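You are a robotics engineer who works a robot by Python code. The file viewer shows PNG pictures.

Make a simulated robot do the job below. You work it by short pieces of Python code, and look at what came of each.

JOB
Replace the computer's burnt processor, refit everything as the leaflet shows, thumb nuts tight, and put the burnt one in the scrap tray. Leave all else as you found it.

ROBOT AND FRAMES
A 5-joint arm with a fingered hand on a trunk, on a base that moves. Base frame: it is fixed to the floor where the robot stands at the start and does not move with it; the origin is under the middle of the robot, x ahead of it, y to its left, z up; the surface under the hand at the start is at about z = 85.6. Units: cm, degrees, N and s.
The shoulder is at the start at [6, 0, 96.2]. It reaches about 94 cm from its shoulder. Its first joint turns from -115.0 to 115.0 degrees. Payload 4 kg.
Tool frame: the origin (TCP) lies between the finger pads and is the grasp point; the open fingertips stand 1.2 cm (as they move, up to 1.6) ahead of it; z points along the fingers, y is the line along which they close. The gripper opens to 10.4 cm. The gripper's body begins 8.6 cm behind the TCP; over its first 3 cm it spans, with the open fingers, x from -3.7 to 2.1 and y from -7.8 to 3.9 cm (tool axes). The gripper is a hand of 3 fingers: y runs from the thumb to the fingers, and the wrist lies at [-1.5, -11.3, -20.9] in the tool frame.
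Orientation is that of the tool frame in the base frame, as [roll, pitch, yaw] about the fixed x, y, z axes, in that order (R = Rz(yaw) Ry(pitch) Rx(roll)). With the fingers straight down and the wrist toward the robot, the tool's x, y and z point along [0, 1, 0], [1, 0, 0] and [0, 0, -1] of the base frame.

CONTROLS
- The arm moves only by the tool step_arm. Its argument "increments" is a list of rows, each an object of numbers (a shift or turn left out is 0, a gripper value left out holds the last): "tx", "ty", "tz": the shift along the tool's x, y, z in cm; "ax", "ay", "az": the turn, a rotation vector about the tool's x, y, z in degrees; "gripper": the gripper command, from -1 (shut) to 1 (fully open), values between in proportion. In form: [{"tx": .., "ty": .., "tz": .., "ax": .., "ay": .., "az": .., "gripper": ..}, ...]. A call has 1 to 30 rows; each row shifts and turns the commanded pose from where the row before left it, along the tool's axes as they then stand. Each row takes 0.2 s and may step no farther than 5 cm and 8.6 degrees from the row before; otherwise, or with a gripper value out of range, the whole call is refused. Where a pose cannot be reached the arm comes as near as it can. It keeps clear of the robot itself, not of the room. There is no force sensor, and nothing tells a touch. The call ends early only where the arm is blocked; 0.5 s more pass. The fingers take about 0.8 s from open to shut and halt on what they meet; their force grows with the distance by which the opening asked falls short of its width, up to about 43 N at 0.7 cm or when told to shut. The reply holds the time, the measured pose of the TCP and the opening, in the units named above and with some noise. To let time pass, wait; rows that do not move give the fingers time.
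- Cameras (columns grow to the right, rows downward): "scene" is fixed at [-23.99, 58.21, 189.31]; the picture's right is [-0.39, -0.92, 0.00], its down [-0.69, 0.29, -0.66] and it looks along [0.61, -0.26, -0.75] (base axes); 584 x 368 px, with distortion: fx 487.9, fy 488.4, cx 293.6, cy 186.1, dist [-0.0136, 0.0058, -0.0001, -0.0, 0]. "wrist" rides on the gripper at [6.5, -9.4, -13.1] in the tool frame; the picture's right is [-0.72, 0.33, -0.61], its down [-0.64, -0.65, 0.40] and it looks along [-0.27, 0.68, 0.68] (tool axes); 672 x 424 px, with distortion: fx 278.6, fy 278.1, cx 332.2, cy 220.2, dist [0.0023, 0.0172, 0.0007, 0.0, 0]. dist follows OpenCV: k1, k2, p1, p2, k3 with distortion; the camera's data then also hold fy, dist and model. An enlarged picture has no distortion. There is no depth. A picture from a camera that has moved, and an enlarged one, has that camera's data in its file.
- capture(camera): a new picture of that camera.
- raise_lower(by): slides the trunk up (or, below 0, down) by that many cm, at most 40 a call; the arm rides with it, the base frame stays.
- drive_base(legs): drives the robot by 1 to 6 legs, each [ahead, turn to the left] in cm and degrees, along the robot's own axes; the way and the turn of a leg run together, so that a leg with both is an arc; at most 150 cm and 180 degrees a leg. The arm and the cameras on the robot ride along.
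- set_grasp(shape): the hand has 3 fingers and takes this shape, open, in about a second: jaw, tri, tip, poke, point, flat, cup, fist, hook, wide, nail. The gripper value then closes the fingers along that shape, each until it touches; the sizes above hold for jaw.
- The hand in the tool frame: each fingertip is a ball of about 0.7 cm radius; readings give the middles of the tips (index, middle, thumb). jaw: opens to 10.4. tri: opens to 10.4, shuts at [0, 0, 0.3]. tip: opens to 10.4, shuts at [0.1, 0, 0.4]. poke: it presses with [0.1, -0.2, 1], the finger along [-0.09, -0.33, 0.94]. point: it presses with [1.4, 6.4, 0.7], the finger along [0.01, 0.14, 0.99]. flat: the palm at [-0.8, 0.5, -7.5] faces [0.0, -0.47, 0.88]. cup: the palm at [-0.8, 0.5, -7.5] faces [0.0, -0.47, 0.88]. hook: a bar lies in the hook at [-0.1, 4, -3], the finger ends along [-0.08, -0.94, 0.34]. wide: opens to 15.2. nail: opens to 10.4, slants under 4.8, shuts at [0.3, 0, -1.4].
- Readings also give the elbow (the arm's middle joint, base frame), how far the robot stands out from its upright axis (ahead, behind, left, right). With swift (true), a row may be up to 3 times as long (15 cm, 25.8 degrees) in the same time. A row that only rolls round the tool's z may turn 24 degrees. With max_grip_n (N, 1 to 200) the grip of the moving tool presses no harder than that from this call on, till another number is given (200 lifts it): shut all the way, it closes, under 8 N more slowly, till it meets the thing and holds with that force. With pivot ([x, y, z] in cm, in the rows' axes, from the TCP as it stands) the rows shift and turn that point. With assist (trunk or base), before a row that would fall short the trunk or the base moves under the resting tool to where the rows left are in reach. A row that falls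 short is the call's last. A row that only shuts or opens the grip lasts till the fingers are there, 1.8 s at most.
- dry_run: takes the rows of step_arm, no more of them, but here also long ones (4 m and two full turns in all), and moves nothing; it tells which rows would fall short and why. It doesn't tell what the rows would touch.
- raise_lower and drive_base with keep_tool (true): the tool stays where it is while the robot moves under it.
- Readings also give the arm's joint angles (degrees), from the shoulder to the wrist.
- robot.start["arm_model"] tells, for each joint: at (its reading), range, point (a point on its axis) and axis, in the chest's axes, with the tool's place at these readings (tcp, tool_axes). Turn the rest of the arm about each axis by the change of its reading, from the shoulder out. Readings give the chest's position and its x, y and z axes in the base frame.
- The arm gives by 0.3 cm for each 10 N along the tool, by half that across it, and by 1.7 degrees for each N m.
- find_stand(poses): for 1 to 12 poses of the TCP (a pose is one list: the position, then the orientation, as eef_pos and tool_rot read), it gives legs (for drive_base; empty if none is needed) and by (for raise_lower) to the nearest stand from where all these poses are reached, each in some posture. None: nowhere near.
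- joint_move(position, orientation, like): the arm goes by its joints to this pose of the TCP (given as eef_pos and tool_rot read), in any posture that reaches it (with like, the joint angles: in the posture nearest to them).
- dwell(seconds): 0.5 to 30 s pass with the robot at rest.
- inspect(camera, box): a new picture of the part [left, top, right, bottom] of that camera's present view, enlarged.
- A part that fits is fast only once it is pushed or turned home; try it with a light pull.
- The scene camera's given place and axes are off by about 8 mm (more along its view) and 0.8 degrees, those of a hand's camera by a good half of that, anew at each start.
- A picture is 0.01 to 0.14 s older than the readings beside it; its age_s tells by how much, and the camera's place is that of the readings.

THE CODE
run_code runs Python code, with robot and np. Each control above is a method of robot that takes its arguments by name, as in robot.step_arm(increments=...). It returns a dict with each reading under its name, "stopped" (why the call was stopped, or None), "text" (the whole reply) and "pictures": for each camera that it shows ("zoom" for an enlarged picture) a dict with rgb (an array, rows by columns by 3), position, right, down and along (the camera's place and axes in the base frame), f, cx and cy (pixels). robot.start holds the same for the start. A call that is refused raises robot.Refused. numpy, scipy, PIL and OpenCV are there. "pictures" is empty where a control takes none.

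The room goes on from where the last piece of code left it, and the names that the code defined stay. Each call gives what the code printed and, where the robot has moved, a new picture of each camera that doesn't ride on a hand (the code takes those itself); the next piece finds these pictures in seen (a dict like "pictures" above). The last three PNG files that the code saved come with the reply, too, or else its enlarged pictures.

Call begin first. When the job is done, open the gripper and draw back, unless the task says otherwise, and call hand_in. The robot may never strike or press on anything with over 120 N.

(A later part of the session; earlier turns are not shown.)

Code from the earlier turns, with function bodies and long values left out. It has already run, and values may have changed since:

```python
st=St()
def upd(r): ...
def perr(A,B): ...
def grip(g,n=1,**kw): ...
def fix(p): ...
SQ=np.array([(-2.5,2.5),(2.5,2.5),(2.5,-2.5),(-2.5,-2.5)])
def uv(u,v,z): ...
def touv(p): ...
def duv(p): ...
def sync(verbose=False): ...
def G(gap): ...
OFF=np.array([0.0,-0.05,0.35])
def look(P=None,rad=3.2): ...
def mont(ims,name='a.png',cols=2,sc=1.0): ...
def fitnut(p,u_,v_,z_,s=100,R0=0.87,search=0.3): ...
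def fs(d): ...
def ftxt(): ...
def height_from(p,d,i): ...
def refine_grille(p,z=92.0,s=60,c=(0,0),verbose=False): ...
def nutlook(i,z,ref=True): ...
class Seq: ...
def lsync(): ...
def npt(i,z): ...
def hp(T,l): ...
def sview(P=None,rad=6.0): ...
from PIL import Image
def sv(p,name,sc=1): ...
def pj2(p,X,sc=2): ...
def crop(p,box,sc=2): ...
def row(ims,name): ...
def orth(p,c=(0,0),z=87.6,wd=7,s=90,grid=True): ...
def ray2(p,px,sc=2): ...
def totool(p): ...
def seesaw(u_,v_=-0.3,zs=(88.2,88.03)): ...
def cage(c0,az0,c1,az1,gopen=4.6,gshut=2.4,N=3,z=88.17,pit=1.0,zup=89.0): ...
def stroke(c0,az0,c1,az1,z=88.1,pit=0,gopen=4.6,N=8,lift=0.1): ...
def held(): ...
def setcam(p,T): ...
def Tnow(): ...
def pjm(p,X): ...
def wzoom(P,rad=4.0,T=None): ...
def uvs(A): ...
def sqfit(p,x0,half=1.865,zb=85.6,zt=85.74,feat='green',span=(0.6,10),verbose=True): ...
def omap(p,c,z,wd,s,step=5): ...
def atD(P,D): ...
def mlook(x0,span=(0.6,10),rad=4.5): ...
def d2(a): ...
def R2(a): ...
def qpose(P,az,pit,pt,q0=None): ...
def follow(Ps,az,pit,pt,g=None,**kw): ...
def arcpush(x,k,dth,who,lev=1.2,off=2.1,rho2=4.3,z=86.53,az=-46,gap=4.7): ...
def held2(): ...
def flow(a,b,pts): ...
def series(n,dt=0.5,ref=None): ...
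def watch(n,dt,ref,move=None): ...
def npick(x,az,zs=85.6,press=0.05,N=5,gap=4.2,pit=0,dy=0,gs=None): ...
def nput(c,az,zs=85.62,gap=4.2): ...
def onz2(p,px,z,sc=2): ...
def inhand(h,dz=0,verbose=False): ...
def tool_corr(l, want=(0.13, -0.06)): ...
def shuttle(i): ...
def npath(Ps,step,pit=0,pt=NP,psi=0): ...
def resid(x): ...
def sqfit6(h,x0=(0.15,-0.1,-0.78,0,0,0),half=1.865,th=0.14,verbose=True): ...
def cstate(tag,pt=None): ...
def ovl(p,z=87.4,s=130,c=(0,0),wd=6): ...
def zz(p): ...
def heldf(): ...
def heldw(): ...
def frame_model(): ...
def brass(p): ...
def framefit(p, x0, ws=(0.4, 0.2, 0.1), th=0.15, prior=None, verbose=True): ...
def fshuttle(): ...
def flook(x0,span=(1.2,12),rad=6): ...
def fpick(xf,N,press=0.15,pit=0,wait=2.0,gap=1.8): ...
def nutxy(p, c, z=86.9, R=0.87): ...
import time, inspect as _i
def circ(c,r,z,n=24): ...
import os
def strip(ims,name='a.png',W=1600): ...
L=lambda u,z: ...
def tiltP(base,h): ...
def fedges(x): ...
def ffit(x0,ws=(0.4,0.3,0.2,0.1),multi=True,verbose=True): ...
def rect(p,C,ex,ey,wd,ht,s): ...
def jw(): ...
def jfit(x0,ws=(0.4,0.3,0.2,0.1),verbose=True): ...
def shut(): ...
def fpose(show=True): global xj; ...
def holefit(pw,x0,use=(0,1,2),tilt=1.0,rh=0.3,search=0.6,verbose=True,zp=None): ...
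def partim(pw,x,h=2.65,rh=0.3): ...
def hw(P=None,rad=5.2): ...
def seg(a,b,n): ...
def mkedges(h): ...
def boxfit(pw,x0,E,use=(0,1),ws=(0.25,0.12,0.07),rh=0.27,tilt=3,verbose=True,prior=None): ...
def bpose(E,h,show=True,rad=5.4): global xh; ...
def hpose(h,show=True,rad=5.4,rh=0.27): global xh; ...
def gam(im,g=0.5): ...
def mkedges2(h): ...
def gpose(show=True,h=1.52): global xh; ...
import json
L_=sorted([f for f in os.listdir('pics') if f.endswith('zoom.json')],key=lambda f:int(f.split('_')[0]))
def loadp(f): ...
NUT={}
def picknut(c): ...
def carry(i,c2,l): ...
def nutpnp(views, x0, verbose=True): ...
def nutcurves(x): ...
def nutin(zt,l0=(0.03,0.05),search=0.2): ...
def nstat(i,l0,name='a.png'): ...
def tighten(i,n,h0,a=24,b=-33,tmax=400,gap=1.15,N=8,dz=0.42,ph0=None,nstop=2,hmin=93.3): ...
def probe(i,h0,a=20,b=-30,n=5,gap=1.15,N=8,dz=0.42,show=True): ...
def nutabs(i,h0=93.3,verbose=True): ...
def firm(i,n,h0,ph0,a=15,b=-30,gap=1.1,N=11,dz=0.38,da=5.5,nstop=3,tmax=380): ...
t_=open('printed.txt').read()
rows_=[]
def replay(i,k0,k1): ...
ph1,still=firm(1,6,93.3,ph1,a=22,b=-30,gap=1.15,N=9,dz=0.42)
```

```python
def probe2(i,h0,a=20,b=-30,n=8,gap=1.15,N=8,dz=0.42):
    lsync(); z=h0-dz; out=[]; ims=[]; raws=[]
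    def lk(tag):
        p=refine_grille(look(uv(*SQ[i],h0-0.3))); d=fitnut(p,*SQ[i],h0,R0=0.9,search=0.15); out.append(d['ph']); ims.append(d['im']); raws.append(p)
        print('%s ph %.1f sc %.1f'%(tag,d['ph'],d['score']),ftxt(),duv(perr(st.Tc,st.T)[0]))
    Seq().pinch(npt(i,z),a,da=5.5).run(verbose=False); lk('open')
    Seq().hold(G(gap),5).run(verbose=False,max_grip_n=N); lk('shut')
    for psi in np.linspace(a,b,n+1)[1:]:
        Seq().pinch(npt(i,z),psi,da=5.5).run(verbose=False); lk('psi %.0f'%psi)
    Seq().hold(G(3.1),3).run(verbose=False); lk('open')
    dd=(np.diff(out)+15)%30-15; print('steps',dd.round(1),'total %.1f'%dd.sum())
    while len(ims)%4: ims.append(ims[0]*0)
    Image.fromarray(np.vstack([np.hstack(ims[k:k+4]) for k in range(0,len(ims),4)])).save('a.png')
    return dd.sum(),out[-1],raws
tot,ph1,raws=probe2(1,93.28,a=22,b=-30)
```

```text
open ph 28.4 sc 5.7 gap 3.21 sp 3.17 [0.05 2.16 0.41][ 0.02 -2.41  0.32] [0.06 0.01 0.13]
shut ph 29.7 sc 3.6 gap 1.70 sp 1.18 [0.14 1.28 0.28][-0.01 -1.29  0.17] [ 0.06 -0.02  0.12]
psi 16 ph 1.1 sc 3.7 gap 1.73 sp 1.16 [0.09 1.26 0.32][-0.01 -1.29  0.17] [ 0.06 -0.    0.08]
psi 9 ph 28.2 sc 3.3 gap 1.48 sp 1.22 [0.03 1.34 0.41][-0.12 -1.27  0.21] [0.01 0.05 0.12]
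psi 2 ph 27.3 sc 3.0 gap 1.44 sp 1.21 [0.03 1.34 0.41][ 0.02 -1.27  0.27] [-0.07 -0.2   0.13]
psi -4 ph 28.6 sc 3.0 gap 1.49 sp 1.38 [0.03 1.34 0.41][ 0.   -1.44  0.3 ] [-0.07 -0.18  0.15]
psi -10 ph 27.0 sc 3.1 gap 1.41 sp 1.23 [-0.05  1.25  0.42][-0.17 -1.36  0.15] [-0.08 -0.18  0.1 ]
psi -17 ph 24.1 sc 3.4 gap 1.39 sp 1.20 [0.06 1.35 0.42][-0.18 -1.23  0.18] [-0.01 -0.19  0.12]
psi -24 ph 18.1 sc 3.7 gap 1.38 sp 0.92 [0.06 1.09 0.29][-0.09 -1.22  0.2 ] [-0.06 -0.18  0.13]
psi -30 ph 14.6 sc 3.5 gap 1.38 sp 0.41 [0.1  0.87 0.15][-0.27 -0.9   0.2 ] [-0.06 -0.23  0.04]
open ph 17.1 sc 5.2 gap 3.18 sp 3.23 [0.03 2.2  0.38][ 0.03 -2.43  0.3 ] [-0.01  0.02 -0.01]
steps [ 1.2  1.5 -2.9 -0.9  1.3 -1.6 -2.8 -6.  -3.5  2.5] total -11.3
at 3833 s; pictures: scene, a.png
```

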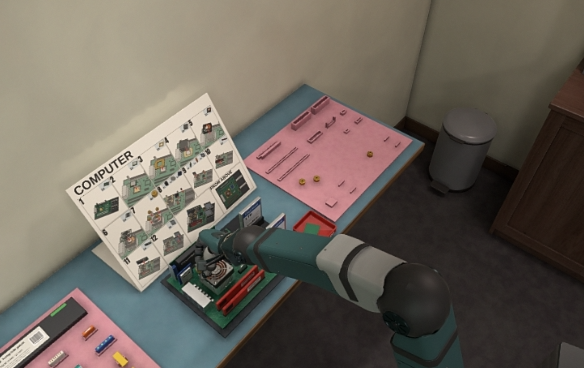

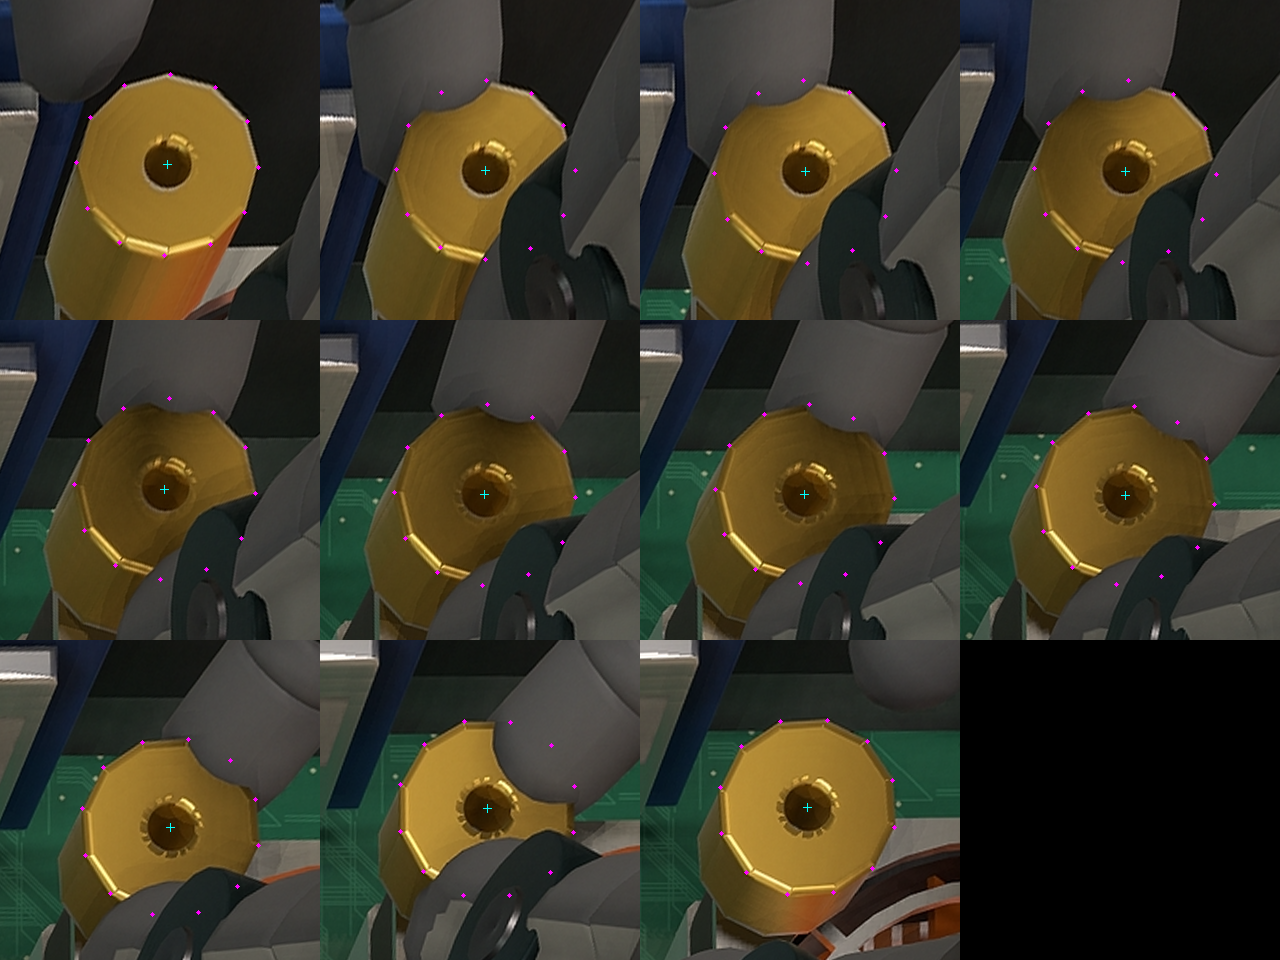

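```python
def gentle(i,h0=93.3):
    lsync(); z=h0-0.42
    Seq().pinch(npt(i,z),22,da=5.5).hold(G(1.2),4).pinch(npt(i,z),-8,da=5.5).hold(None,1).hold(G(3.1),3).run(verbose=False,max_grip_n=6)
    d=nutlook(i,h0); print('gentle',fs(d)); return d['ph']
def pull(i,h0=93.3):
    sync(); Seq().pinch(npt(i,h0-0.4),0,da=5.5).hold(G(1.3),5).pinch(npt(i,h0-0.05),0,dp=0.1).hold(None,1).run(verbose=False,max_grip_n=4)
    p=refine_grille(look(uv(*SQ[i],h0-0.3))); d=fitnut(p,*SQ[i],h0,R0=0.9,search=0.3); d['z']=h0; print('pulled h %.2f lat %.2f'%height_from(p,d,i),fs(d))
    Seq().hold(G(3.1),3).pinch(npt(i,96.0),0,dp=0.8).run(verbose=False); sync()
    d2_,p2=nutabs(i); refine_grille(p2,verbose=True); strip([p,d2_['p']]); return d2_
ph1=gentle(1); d=pull(1)
```

```text
gentle u 2.41 v 2.43 R 0.907 ph 20.1 sc 3.97
pulled h 93.21 lat 0.08 u 2.39 v 2.47 R 0.910 ph 20.2 sc 2.67
1 u 2.49 v 2.50 R 0.900 ph 20.3 sc 5.66 h 93.290 lat 0.00 nlm 8
grille shift 0.146 0.03 3290
at 3847 s; pictures: scene, a.png
```

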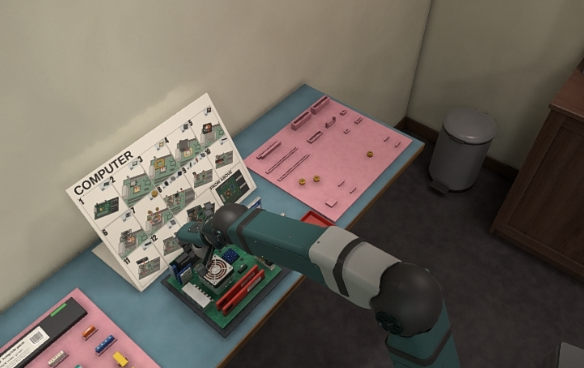

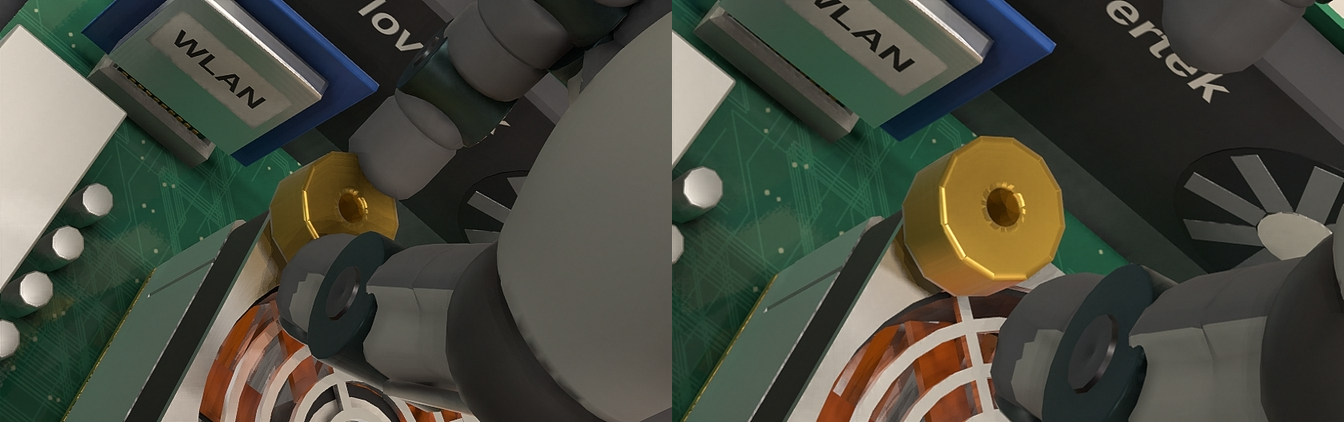

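```python
def short(i,ph0,a,b,N=6,gap=1.2,h0=93.3,dz=0.42):
    lsync(); z=h0-dz
    Seq().pinch(npt(i,z),a,da=5.5,dp=0.6).hold(G(gap),4).pinch(npt(i,z),b,da=5.5).hold(None,1).hold(G(3.1),3).run(verbose=False,max_grip_n=N)
    d=nutlook(i,h0); dp=(d['ph']-ph0+20)%30-20; print('stroke %d..%d N %d: ph %.1f dph %.1f sc %.1f h %.2f'%(a,b,N,d['ph'],dp,d['score'],d['h'])); return d['ph']
ph1=20.2
for a,b,N in ((22,6,6),(8,-8,6),(-10,-26,6),(8,-8,8)):
    ph1=short(1,ph1,a,b,N)
```

```text
stroke 22..6 N 6: ph 28.3 dph 8.1 sc 4.9 h 93.24
stroke 8..-8 N 6: ph 8.3 dph 10.0 sc 3.9 h 93.29
stroke -10..-26 N 6: ph 9.1 dph 0.8 sc 4.8 h 93.20
stroke 8..-8 N 8: ph 22.8 dph -16.3 sc 4.1 h 93.24
at 3869 s; pictures: scene, 5333_zoom.png, 5341_zoom.png, 5349_zoom.png
```

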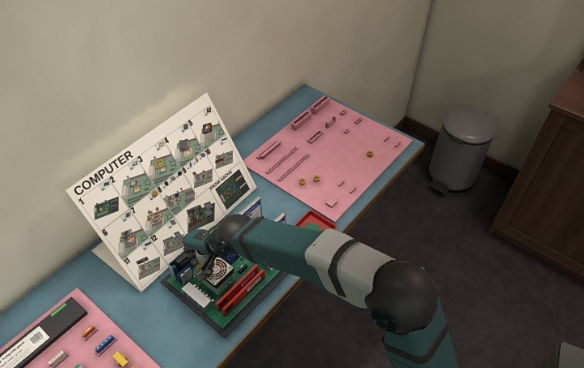

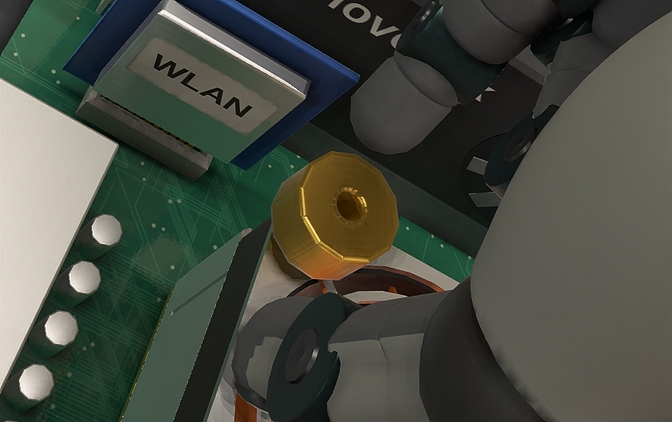

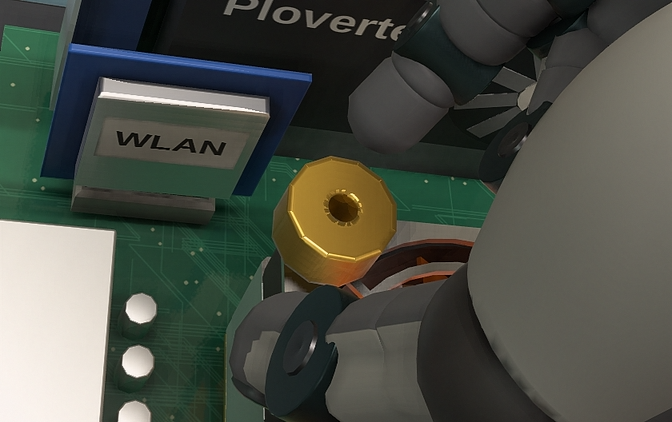

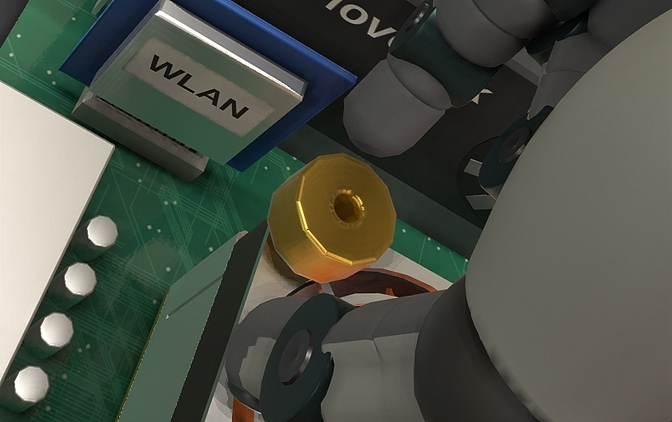

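```python
def phs(i,h0=93.3):
    p=refine_grille(look(uv(*SQ[i],h0-0.3))); d=fitnut(p,*SQ[i],h0,R0=0.9,search=0.2); return d
def phases(i,a,b,N=6,gap=1.2,h0=93.3,dz=0.42):
    lsync(); z=h0-dz; o=[]; ims=[]
    def lk(): d=phs(i,h0); o.append((d['ph'],d['score'])); ims.append(d['im'])
    Seq().pinch(npt(i,z),a,da=5.5,dp=0.6).run(verbose=False); lk()
    Seq().hold(G(gap),4).run(verbose=False,max_grip_n=N); lk()
    Seq().pinch(npt(i,z),b,da=5.5).hold(None,1).run(verbose=False); lk(); f=ftxt()
    Seq().hold(G(3.1),3).run(verbose=False); lk()
    print('%d..%d N%d ret/shut/stroke/open'%(a,b,N),' '.join('%.1f(%.1f)'%x for x in o),f); return ims
I_=[phases(1,8,-8),phases(1,8,-8),phases(1,14,-10),phases(1,14,-10)]
Image.fromarray(np.vstack([np.hstack(x) for x in I_])).save('a.png')
```

```text
8..-8 N6 ret/shut/stroke/open 21.4(5.2) 23.1(2.4) 17.6(2.5) 18.3(4.1) gap 0.76 sp 0.96 [0.16 1.09 0.5 ][-0.01 -1.26  0.35]
8..-8 N6 ret/shut/stroke/open 19.5(5.2) 23.6(2.3) 3.9(2.5) 4.8(4.0) gap 0.86 sp 1.24 [0.08 1.09 0.41][-0.09 -1.54  0.33]
14..-10 N6 ret/shut/stroke/open 6.4(5.8) 18.1(2.2) 20.3(2.3) 25.1(3.8) gap 0.97 sp 1.14 [0.1  1.29 0.42][ 0.01 -1.24  0.27]
14..-10 N6 ret/shut/stroke/open 24.5(5.5) 0.5(2.3) 5.4(2.7) 6.0(3.9) gap 1.14 sp 1.08 [0.08 1.17 0.45][-0.01 -1.29  0.18]
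at 3898 s; pictures: scene, a.png
```

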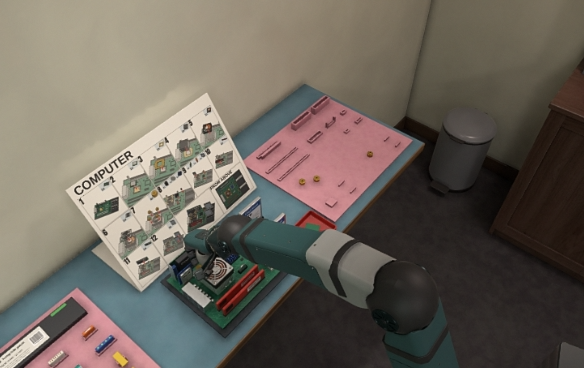

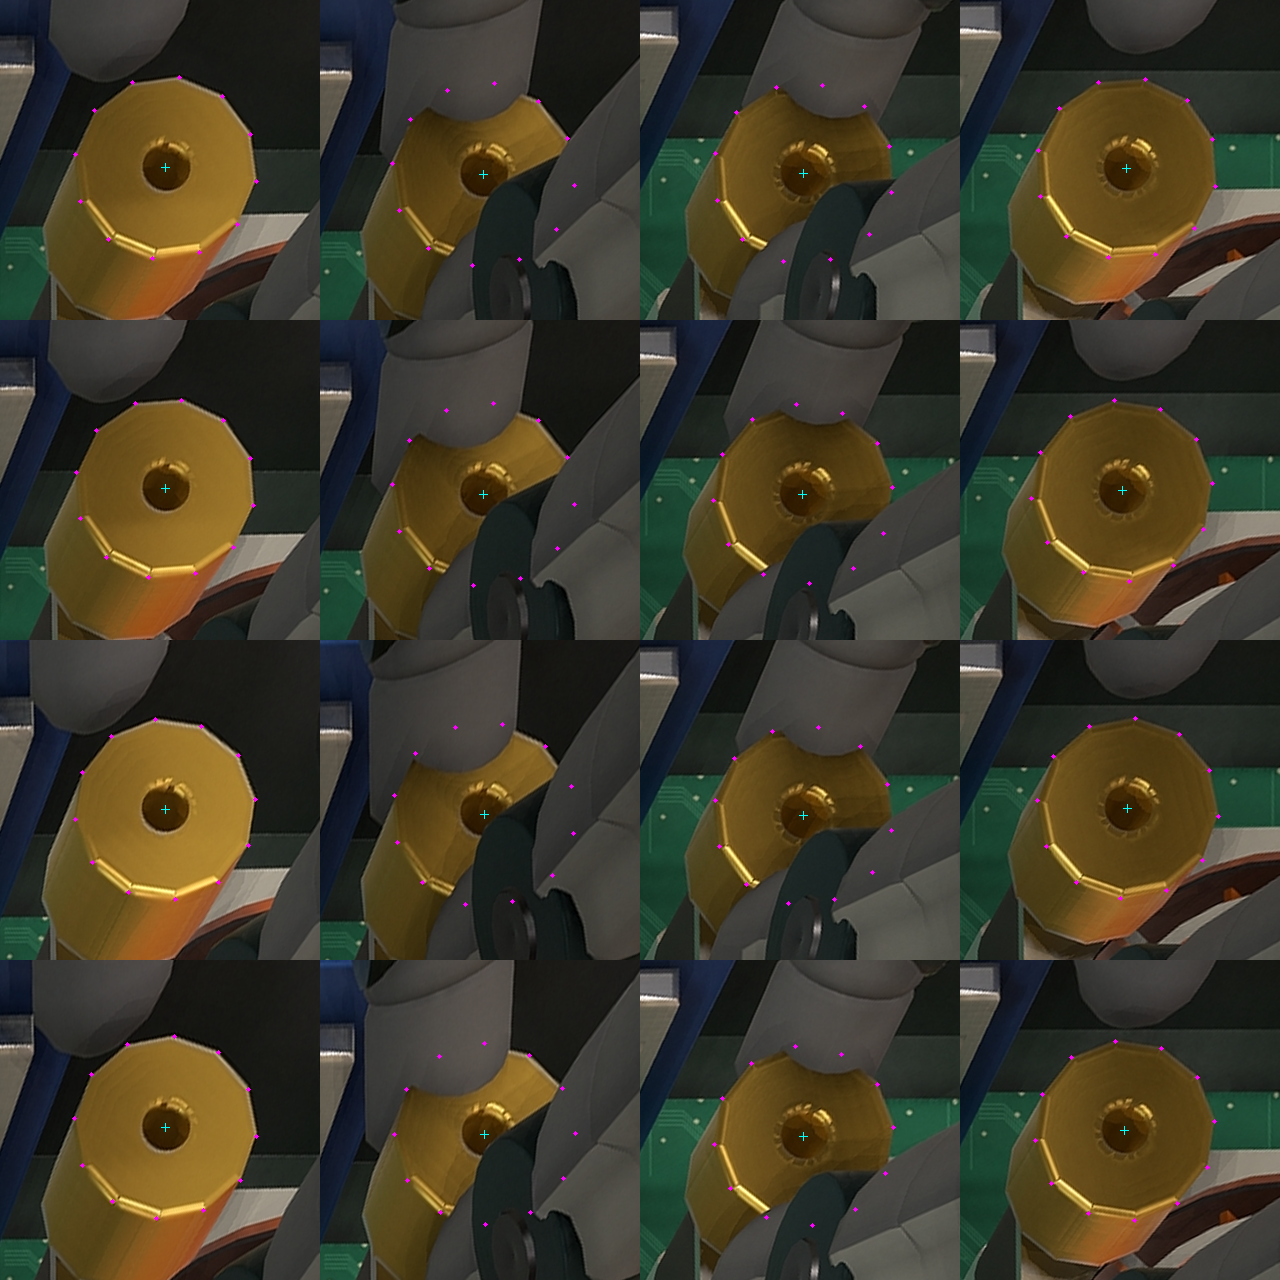

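```python
def fetch(c):
    sync(); P=hp(st.Tc,OFF); Seq().pinch(uv(P[0],P[1],P[2]+0.3),0,da=5.5).pinch(uv(P[0],P[1],97),0,dp=1.2).run(verbose=False); sync()
    npath([(0,-5,102),(2,-33,102),(c[0],c[1],95),(c[0],c[1],90)],3.5,pt=OFF); sync()
    p=wzoom(uv(*c,86.9),2.5); d=fitnut(p,*c,86.9,R0=.88); print(fs(d))
    assert d['score']>3
    return picknut((d['u'],d['v']))
ln,c2=fetch(NUT[1])
```

```text
t 3903.4 uvz [  2.72 -41.38  90.26] err [ 0.12 -0.01 -0.09] [-0.04  0.28  0.14] gap 2.77 q [50.7 40.5 69.1 33.4 -0.2]
u 2.66 v -41.27 R 0.870 ph 19.3 sc 4.60
t 3904.4 uvz [  2.83 -41.25  88.31] err [ 0.13  0.04 -0.24] [-0.05  0.28  0.14] gap 2.77 q [50.6 41.7 70.2 31.2 -0.1]
nut in hand x -0.16 y -0.17 R 0.873 ph 25 sc 3.6 gap 2.77 sp 3.32 [0.01 2.29 0.43][-0.06 -2.43  0.31]
[  2.46 -41.33]
t 3905.6 uvz [  2.77 -41.48  86.86] err [ 0.17 -0.15  0.01] [-0.11  0.2   0.22] gap 2.73 q [50.6 42.5 71.6 28.9 -0.1]
nut in hand x -0.05 y -0.12 R 0.880 ph 25 sc 4.2 gap 2.73 sp 3.26 [-0.04  2.23  0.4 ][-0.06 -2.43  0.31]
t 3906.5 uvz [  2.71 -41.35  86.8 ] err [ 0.11 -0.02 -0.05] [-0.11  0.2   0.22] gap 2.42 q [50.6 42.5 71.7 28.8 -0.1]
t 3907.5 uvz [  2.72 -41.34  86.81] err [ 0.12 -0.02 -0.04] [-0.11  0.2   0.22] gap 2.02 q [50.6 42.4 71.8 28.8 -0.1]
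nut in hand x -0.11 y 0.13 R 0.887 ph 28 sc 3.5 gap 2.02 sp 1.48 [0.03 1.39 0.23][-0.02 -1.49  0.17]
t 3909.0 uvz [  2.63 -41.4   87.62] err [ 0.03 -0.07 -0.23] [-0.08  0.06 -0.08] gap 2.01 q [50.7 41.8 71.4 29.8 -0.2]
nut in hand x -0.10 y 0.12 R 0.873 ph 29 sc 3.1 gap 2.01 sp 1.48 [0.03 1.39 0.23][-0.02 -1.49  0.17]
at 3909 s; pictures: scene, a.png
```

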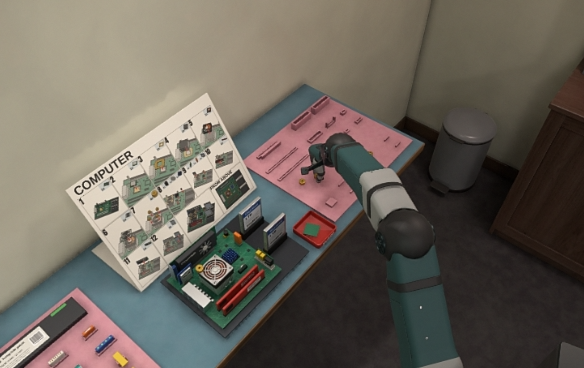

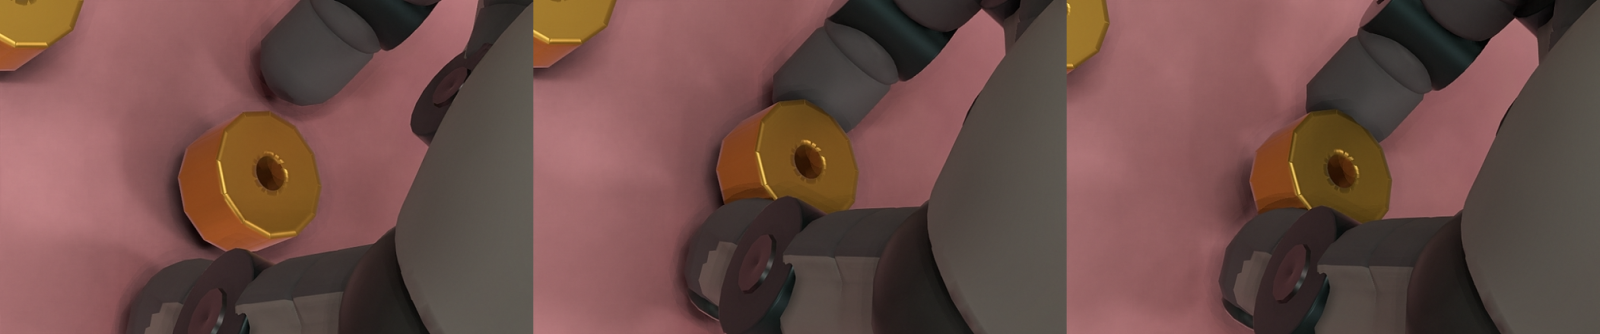

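```python
ln=np.array([-0.05,0.04,-0.19])
carry(3,c2,ln); ln,c,e=nstat(3,ln)
```

```text
t 3910.1 uvz [  2.65 -41.2   89.88] err [0.1  0.04 0.07] [-0.08  0.06 -0.03] gap 2.01 q [50.6 40.5 69.9 32.5 -0.1]
t 3915.4 uvz [-2.75 -2.28 96.83] err [-0.21  0.17  0.02] [-0.01 -0.05 -0.2 ] gap 1.96 q [ 17.7   7.  108.3  27.5   0.2]
t 3916.7 uvz [-2.47 -2.53 94.41] err [ 0.07 -0.08  0.  ] [ 0.    0.05 -0.28] gap 1.96 q [ 17.9   9.  109.8  24.1   0.1]
nut in hand x 0.01 y -0.03 R 0.906 ph 0 sc 3.1 gap 1.96 sp 1.48 [0.03 1.39 0.23][-0.02 -1.49  0.17]
nut top [-2.47 -2.44 94.62] off [0.03 0.06] nlm 7 tcp v/c/r [-2.45 -2.44 94.43] [-2.51 -2.45 94.41] [-2.47 -2.53 94.41]
at 3917 s; pictures: scene, a.png
```

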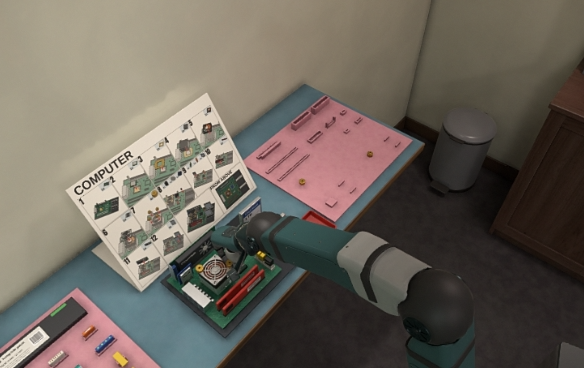

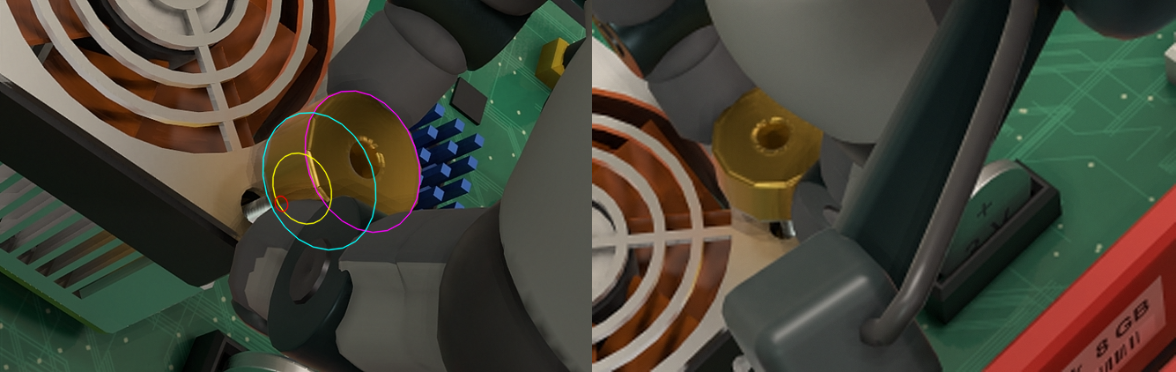

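```python
cc=hp(st.Tc,ln); tg=cc[:2]-0.7*(c[:2]-np.array(SQ[3]))
npath([(*tg,94.2),(*tg,93.75)],0.13,pit=0,pt=ln); sync()
ln2,c,e=nstat(3,ln)
```

```text
t 3918.8 uvz [-2.5  -2.52 93.6 ] err [ 0.03 -0.03  0.04] [-0.11 -0.04 -0.24] gap 1.84 q [ 17.9   9.6 110.6  22.7   0. ]
nut in hand x 0.02 y -0.03 R 0.892 ph 1 sc 3.2 gap 1.84 sp 1.50 [0.11 1.4  0.34][-0.02 -1.49  0.17]
nut top [-2.47 -2.49 93.74] off [0.03 0.01] nlm 7 tcp v/c/r [-2.44 -2.5  93.55] [-2.51 -2.47 93.6 ] [-2.5  -2.52 93.6 ]
at 3919 s; pictures: scene, a.png
```

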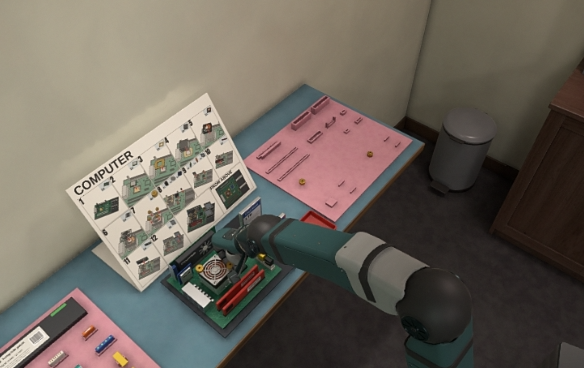

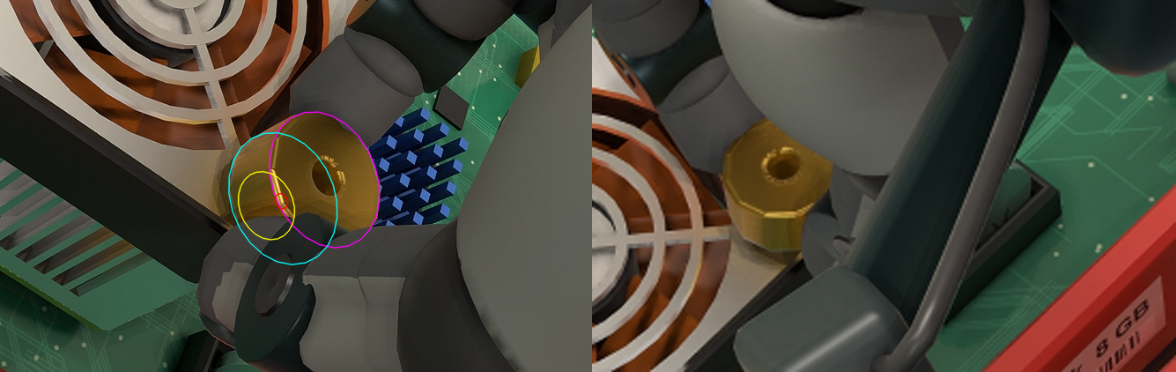

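```python
cc=hp(st.Tc,ln); npath([(cc[0],cc[1],93.6)],0.08,pit=0,pt=ln)
grip(G(3.1),4); sync()
d=nutlook(3,93.5); print(fs(d),'h %.3f lat %.2f'%(d['h'],d['lat']))
def tighten(i,n,h0,ph0,a=24,b=-33,tmax=400,gap=1.15,N=8,dz=0.42,nstop=2,hmin=93.3,tot=0):
    # h0 is dead-reckoned from the turned angle; the picture only guards against gross changes
    ims=[];t0=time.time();still=0
    for k in range(n):
        lsync(); h=max(h0-0.065*tot/360,hmin); z=h-dz
        s=Seq().pinch(npt(i,z),a,da=5.5).hold(G(gap),4).pinch(npt(i,z),b,da=5.5).hold(None,1).hold(G(3.1),3)
        s.run(verbose=False,max_grip_n=N);d=nutlook(i,h);ims.append(d['p'])
        dp=-((ph0-d['ph'])%30)-30; ph0=d['ph']; tot-=dp
        print(k,'sc %.1f h %.3f lat %.2f ph %.1f d %.0f tot %.0f'%(d['score'],d['h'],d['lat'],d['ph'],dp,tot),duv(perr(st.Tc,st.T)[0]))
        if abs(d['h']-h)>0.28 or d['lat']>0.28 or d['score']<3: print('CHANGE',fs(d));break
        still=still+1 if (dp>-34 or dp<-57) else 0
        if still>=nstop or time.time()-t0>tmax:break
    mont([np.asarray(x['rgb'])[30:400,140:540] for x in ims[-3:]],cols=3)
    print('t',st.r['time'],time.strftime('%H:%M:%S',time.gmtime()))
    return ph0,tot
assert abs(d['h']-93.5)<0.15 and d['lat']<0.18
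ph3,tot3=tighten(3,10,93.57,d['ph'])
```

```text
t 3919.8 uvz [-2.36 -2.46 93.39] err [ 0.16  0.   -0.02] [-0.11 -0.04 -0.27] gap 1.6 q [ 17.9   9.6 110.9  22.4   0.1]
t 3921.9 uvz [-2.53 -2.44 93.24] err [-0.01  0.02 -0.17] [-0.11 -0.04 -0.27] gap 3.1 q [ 17.9   9.7 110.9  22.3   0.1]
u -2.62 v -2.59 R 0.919 ph 29.2 sc 4.86 h 93.449 lat 0.14
0 sc 5.4 h 93.456 lat 0.14 ph 14.6 d -45 tot 45 [-0.03  0.06  0.04]
1 sc 5.4 h 93.429 lat 0.13 ph 6.4 d -38 tot 83 [-0.06 -0.09 -0.01]
2 sc 5.4 h 93.428 lat 0.14 ph 15.0 d -51 tot 134 [ 0.09 -0.04  0.02]
3 sc 5.4 h 93.413 lat 0.14 ph 24.7 d -50 tot 185 [ 0.1  -0.08  0.03]
4 sc 5.4 h 93.418 lat 0.14 ph 0.4 d -54 tot 239 [-0.06  0.04  0.01]
5 sc 5.4 h 93.407 lat 0.13 ph 1.7 d -59 tot 298 [-0.03  0.06  0.04]
6 sc 5.4 h 93.403 lat 0.14 ph 26.9 d -35 tot 332 [ 0.   -0.06 -0.04]
7 sc 5.2 h 93.401 lat 0.14 ph 9.6 d -47 tot 380 [-0.01 -0.01 -0.01]
8 sc 5.5 h 93.402 lat 0.15 ph 0.0 d -40 tot 419 [ 0.13 -0.04 -0.01]
9 sc 5.4 h 93.407 lat 0.13 ph 10.6 d -49 tot 469 [ 0.01 -0.03  0.09]
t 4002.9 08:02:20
at 4003 s; pictures: scene, a.png
```

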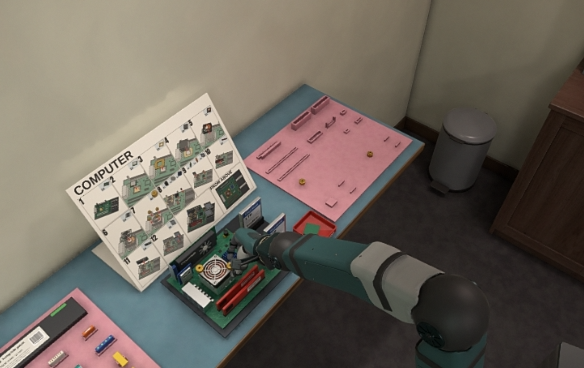

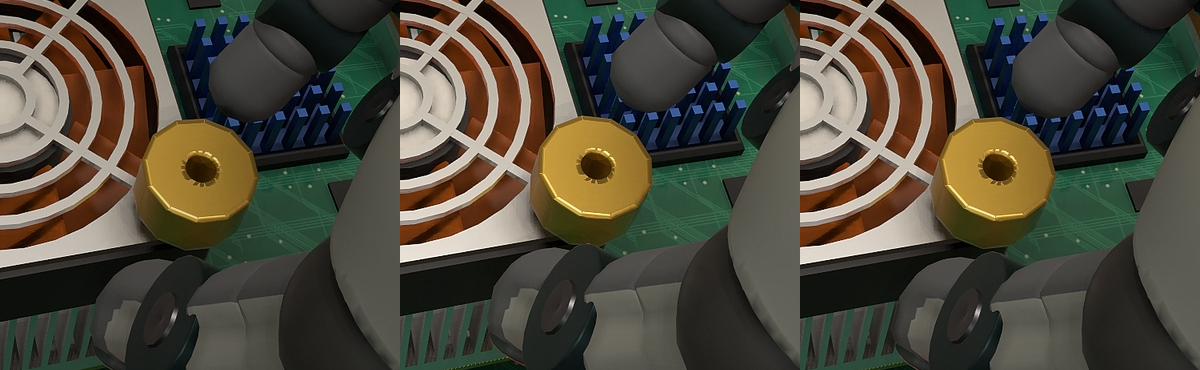

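```python
t_,ph3,raws=probe2(3,93.48,a=22,b=-30); tot3-=t_
```

```text
open ph 11.9 sc 5.3 gap 2.91 sp 3.28 [0.   2.35 0.35][-0.12 -2.33  0.26] [-0.1  -0.05  0.02]
shut ph 7.7 sc 3.0 gap 1.22 sp 1.23 [0.09 1.24 0.35][-0.01 -1.38  0.22] [ 0.05 -0.    0.07]
psi 16 ph 4.9 sc 2.8 gap 1.14 sp 0.98 [0.09 1.04 0.39][ 0.1  -1.34  0.25] [0.1  0.02 0.05]
psi 9 ph 29.5 sc 2.2 gap 0.77 sp 0.89 [0.02 1.02 0.46][ 0.04 -1.26  0.3 ] [0.09 0.03 0.06]
psi 2 ph 29.9 sc 2.2 gap 0.69 sp 0.89 [0.02 1.02 0.46][ 0.04 -1.26  0.3 ] [0.06 0.06 0.07]
psi -4 ph 27.1 sc 2.3 gap 0.69 sp 0.89 [0.02 1.02 0.46][ 0.04 -1.26  0.3 ] [ 0.1   0.13 -0.04]
psi -10 ph 29.8 sc 2.4 gap 0.69 sp 1.03 [0.02 1.02 0.46][-0.15 -1.4   0.39] [ 0.14  0.13 -0.06]
psi -17 ph 29.2 sc 2.6 gap 0.69 sp 1.03 [0.02 1.02 0.46][-0.15 -1.4   0.39] [0.02 0.11 0.12]
psi -24 ph 27.7 sc 2.8 gap 0.69 sp 1.03 [0.02 1.02 0.46][-0.15 -1.4   0.39] [ 0.04 -0.01  0.03]
psi -30 ph 27.9 sc 3.4 gap 0.69 sp 1.09 [0.02 1.02 0.46][-0.13 -1.46  0.26] [ 0.01 -0.15  0.04]
open ph 27.4 sc 5.2 gap 2.83 sp 3.24 [0.02 2.27 0.37][-0.04 -2.37  0.27] [ 0.02 -0.14  0.04]
steps [-4.1 -2.8 -5.4  0.3 -2.7  2.7 -0.7 -1.4  0.2 -0.5] total -14.5
at 4016 s; pictures: scene, a.png
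```

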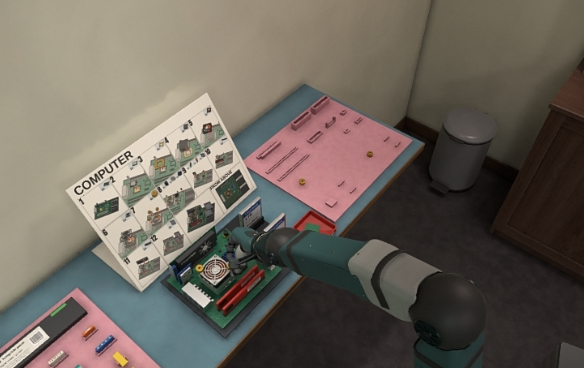

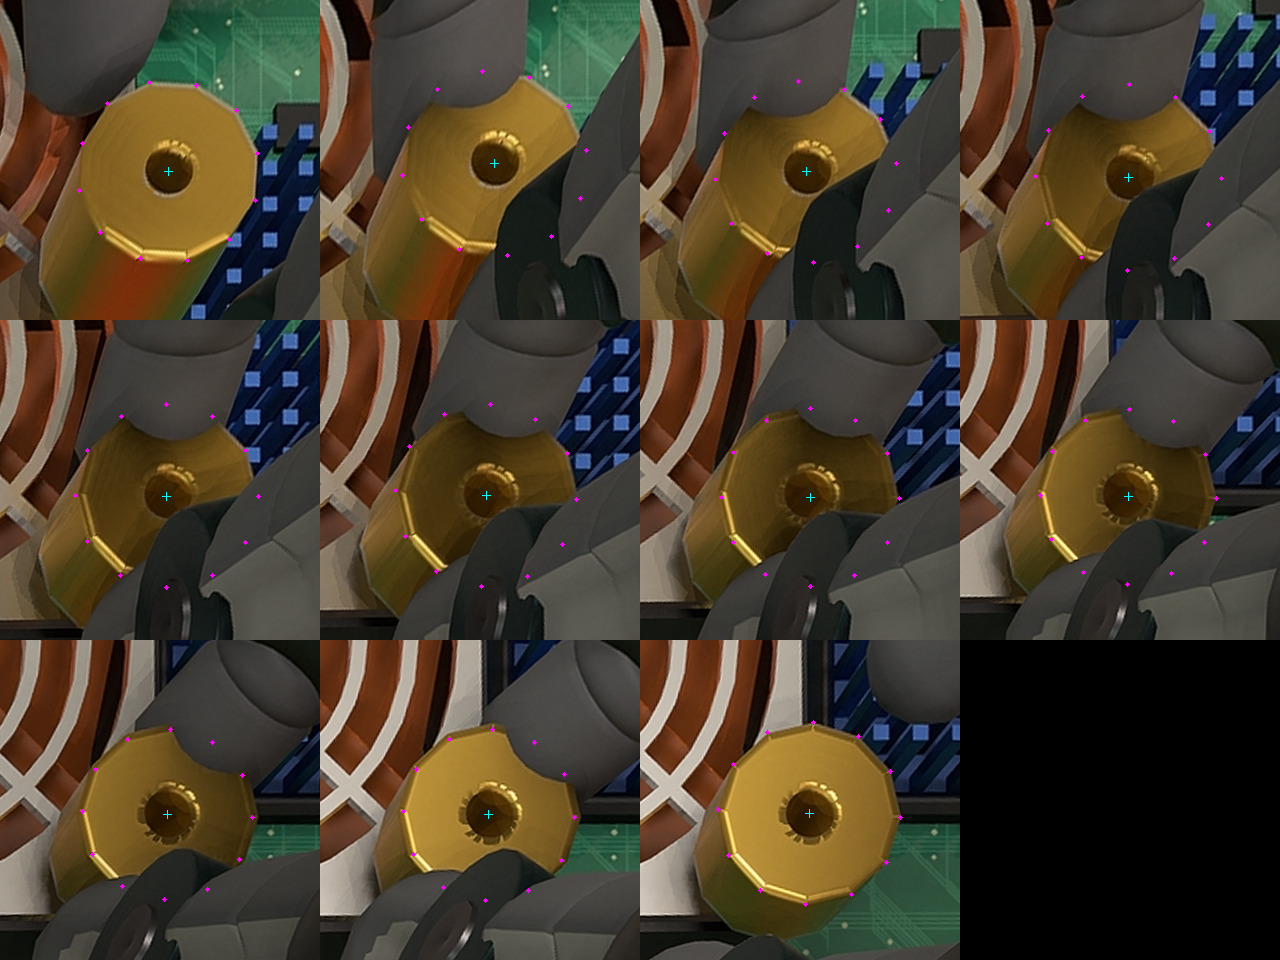

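```python
sync(); Seq().pinch(npt(3,93.1),0,da=5.5).pinch(npt(3,96.5),0,dp=1.0).run(verbose=False); sync()
dA,pA=nutabs(3,93.45); dB,pB=nutabs(1,93.3)
r=robot.set_grasp(shape='nail'); upd(r); st.g=1.0; sync(); grip(G(2.6),4,max_grip_n=8); sync()
OFF_T=np.array([0.,-0.05,0.35]); NOFF_T=np.array([0.,-0.12]); OFF_N=np.array([0.18,-0.08,-0.75]); NOFF_N=np.zeros(2)
OFF=OFF_N; NOFF=NOFF_N
Seq().pinch(npt(3,94.2),0,dp=0.8).run(verbose=False); sync()
Seq().pinch(npt(3,92.95),0,dp=0.25).run(verbose=False)
d=phs(3,93.45); print(fs(d),ftxt()); strip([look(uv(*SQ[3],93.2)),sview(uv(*SQ[3],93.3),3)])
```

```text
3 u -2.44 v -2.55 R 0.906 ph 27.6 sc 5.50 h 93.561 lat 0.00 nlm 8
1 u 2.51 v 2.49 R 0.902 ph 6.0 sc 6.47 h 93.309 lat 0.01 nlm 8
t 4024.0 uvz [-2.49 -2.61 96.87] err [ 0.03  0.04 -0.01] [-0.02 -0.01 -0.01] gap 2.45 q [ 18.1   7.6 107.5  28.    0. ]
u -2.64 v -2.58 R 0.920 ph 28.0 sc 4.24 gap 2.45 sp 2.73 [ 0.16  2.01 -1.4 ][ 0.18 -2.12 -1.54]
at 4027 s; pictures: scene, a.png
```

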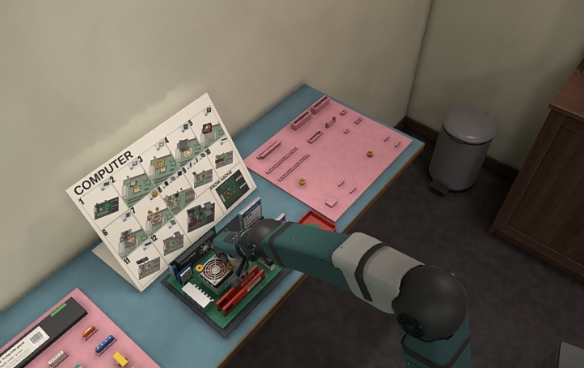

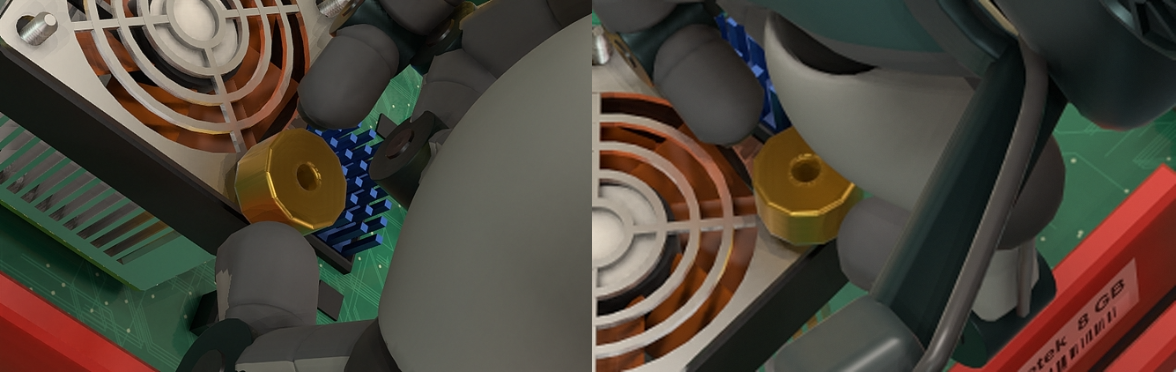

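```python
t_,ph3,raws=probe2(3,93.45,a=16,b=-24,n=5,gap=0.8,N=8,dz=0.55)
```

```text
open ph 28.2 sc 5.0 gap 2.45 sp 2.73 [ 0.16  2.01 -1.4 ][ 0.18 -2.12 -1.54] [ 0.02  0.05 -0.05]
shut ph 28.5 sc 3.0 gap 1.18 sp 1.41 [ 0.22  1.31 -1.33][ 0.33 -1.49 -1.49] [ 0.03  0.07 -0.03]
psi 8 ph 23.1 sc 3.0 gap 1.19 sp 1.49 [ 0.22  1.31 -1.33][ 0.19 -1.57 -1.62] [ 0.08  0.07 -0.04]
psi 0 ph 16.8 sc 2.7 gap 1.13 sp 1.49 [ 0.22  1.31 -1.33][ 0.19 -1.57 -1.62] [ 0.1   0.04 -0.01]
psi -8 ph 8.9 sc 2.5 gap 1.13 sp 1.40 [ 0.22  1.31 -1.33][ 0.35 -1.48 -1.52] [0.1 0.  0. ]
psi -16 ph 1.8 sc 2.6 gap 1.13 sp 1.42 [ 0.22  1.31 -1.33][ 0.2  -1.5  -1.51] [0.06 0.19 0.07]
psi -24 ph 27.0 sc 2.8 gap 1.14 sp 1.42 [ 0.22  1.31 -1.33][ 0.2  -1.5  -1.51] [0.07 0.1  0.09]
open ph 23.7 sc 4.6 gap 3.22 sp 3.29 [ 0.23  2.26 -1.33][ 0.18 -2.43 -1.43] [-0.05 -0.01 -0.22]
steps [ 0.3 -5.4 -6.3 -7.9 -7.1 -4.9 -3.2] total -34.5
at 4036 s; pictures: scene, a.png
```

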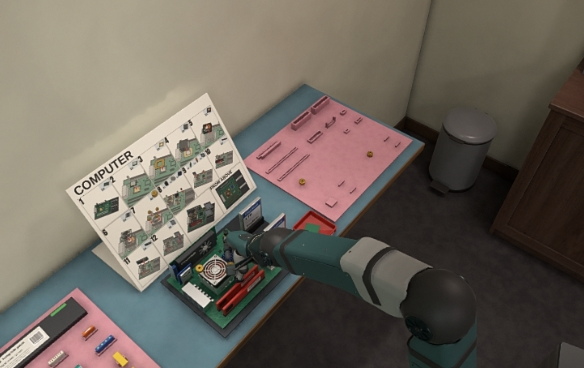

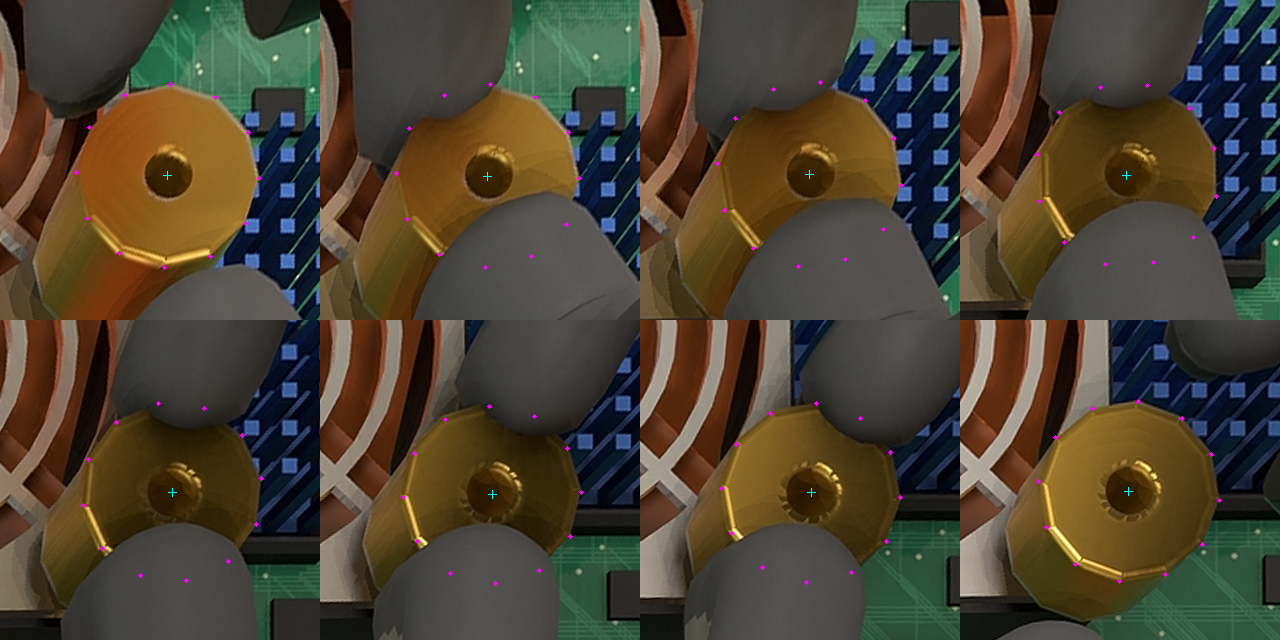

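```python
def nturn(i,n,ph0,z,a=20,b=-28,N=8,gap=0.8,tmax=400,tot=0,hz=93.4,nstop=2,dzs=0.0,zmin=92.75):
    ims=[];t0=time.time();still=0
    for k in range(n):
        lsync(); zz=max(z-dzs*k,zmin)
        Seq().pinch(npt(i,zz),a,da=5.5).hold(G(gap),5).pinch(npt(i,zz),b,da=5.5).hold(None,1).run(verbose=False,max_grip_n=N)
        f=ftxt(); e=duv(perr(st.Tc,st.T)[0])
        Seq().hold(G(2.6),3).run(verbose=False); d=nutlook(i,hz); ims.append(d['p'])
        ex=0.87*(a-b); dp=(ph0-d['ph']-ex+18)%30-18+ex; m30=(d['ph']-ph0+15)%30-15; ph0=d['ph']; tot+=dp
        print(k,'sc %.1f h %.3f lat %.2f ph %.1f d %.0f (mod %.1f) tot %.0f'%(d['score'],d['h'],d['lat'],d['ph'],dp,m30,tot),e,f[:16])
        if abs(d['h']-hz)>0.3 or d['lat']>0.28 or d['score']<3: print('CHANGE',fs(d));break
        still=still+1 if abs(m30)<3 else 0
        if still>=nstop or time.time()-t0>tmax:break
    mont([np.asarray(x['rgb'])[30:400,140:540] for x in ims[-3:]],cols=3)
    print('t',st.r['time'],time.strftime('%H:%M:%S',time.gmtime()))
    return ph0,tot
ph3,tn3=nturn(3,10,ph3,92.9,tot=34.5,dzs=0.008)
```

```text
0 sc 5.0 h 93.399 lat 0.13 ph 10.5 d 43 (mod -13.3) tot 78 [0.03 0.11 0.06] gap 1.27 sp 1.31
1 sc 5.0 h 93.395 lat 0.13 ph 22.1 d 48 (mod 11.6) tot 126 [ 0.11 -0.    0.25] gap 1.31 sp 1.38
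2 sc 5.0 h 93.388 lat 0.14 ph 11.1 d 41 (mod -11.0) tot 167 [ 0.05 -0.    0.22] gap 1.21 sp 1.33
3 sc 5.0 h 93.393 lat 0.12 ph 27.5 d 44 (mod -13.6) tot 211 [ 0.05 -0.03  0.21] gap 1.12 sp 1.36
4 sc 5.2 h 93.395 lat 0.10 ph 12.9 d 45 (mod -14.6) tot 255 [-0.01  0.03  0.05] gap 1.14 sp 1.46
5 sc 5.2 h 93.382 lat 0.13 ph 26.3 d 47 (mod 13.4) tot 302 [0.03 0.06 0.16] gap 1.11 sp 1.44
6 sc 5.0 h 93.384 lat 0.13 ph 11.6 d 45 (mod -14.7) tot 347 [0.   0.09 0.05] gap 1.16 sp 1.42
7 sc 4.8 h 93.366 lat 0.13 ph 22.9 d 49 (mod 11.4) tot 395 [ 0.07  0.14 -0.  ] gap 1.21 sp 1.28
8 sc 5.2 h 93.367 lat 0.12 ph 10.1 d 43 (mod -12.8) tot 438 [0.11 0.12 0.15] gap 1.05 sp 1.34
9 sc 4.9 h 93.374 lat 0.13 ph 26.2 d 44 (mod -13.9) tot 482 [ 0.14  0.09 -0.05] gap 1.16 sp 1.42
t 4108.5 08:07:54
at 4109 s; pictures: scene, a.png
```

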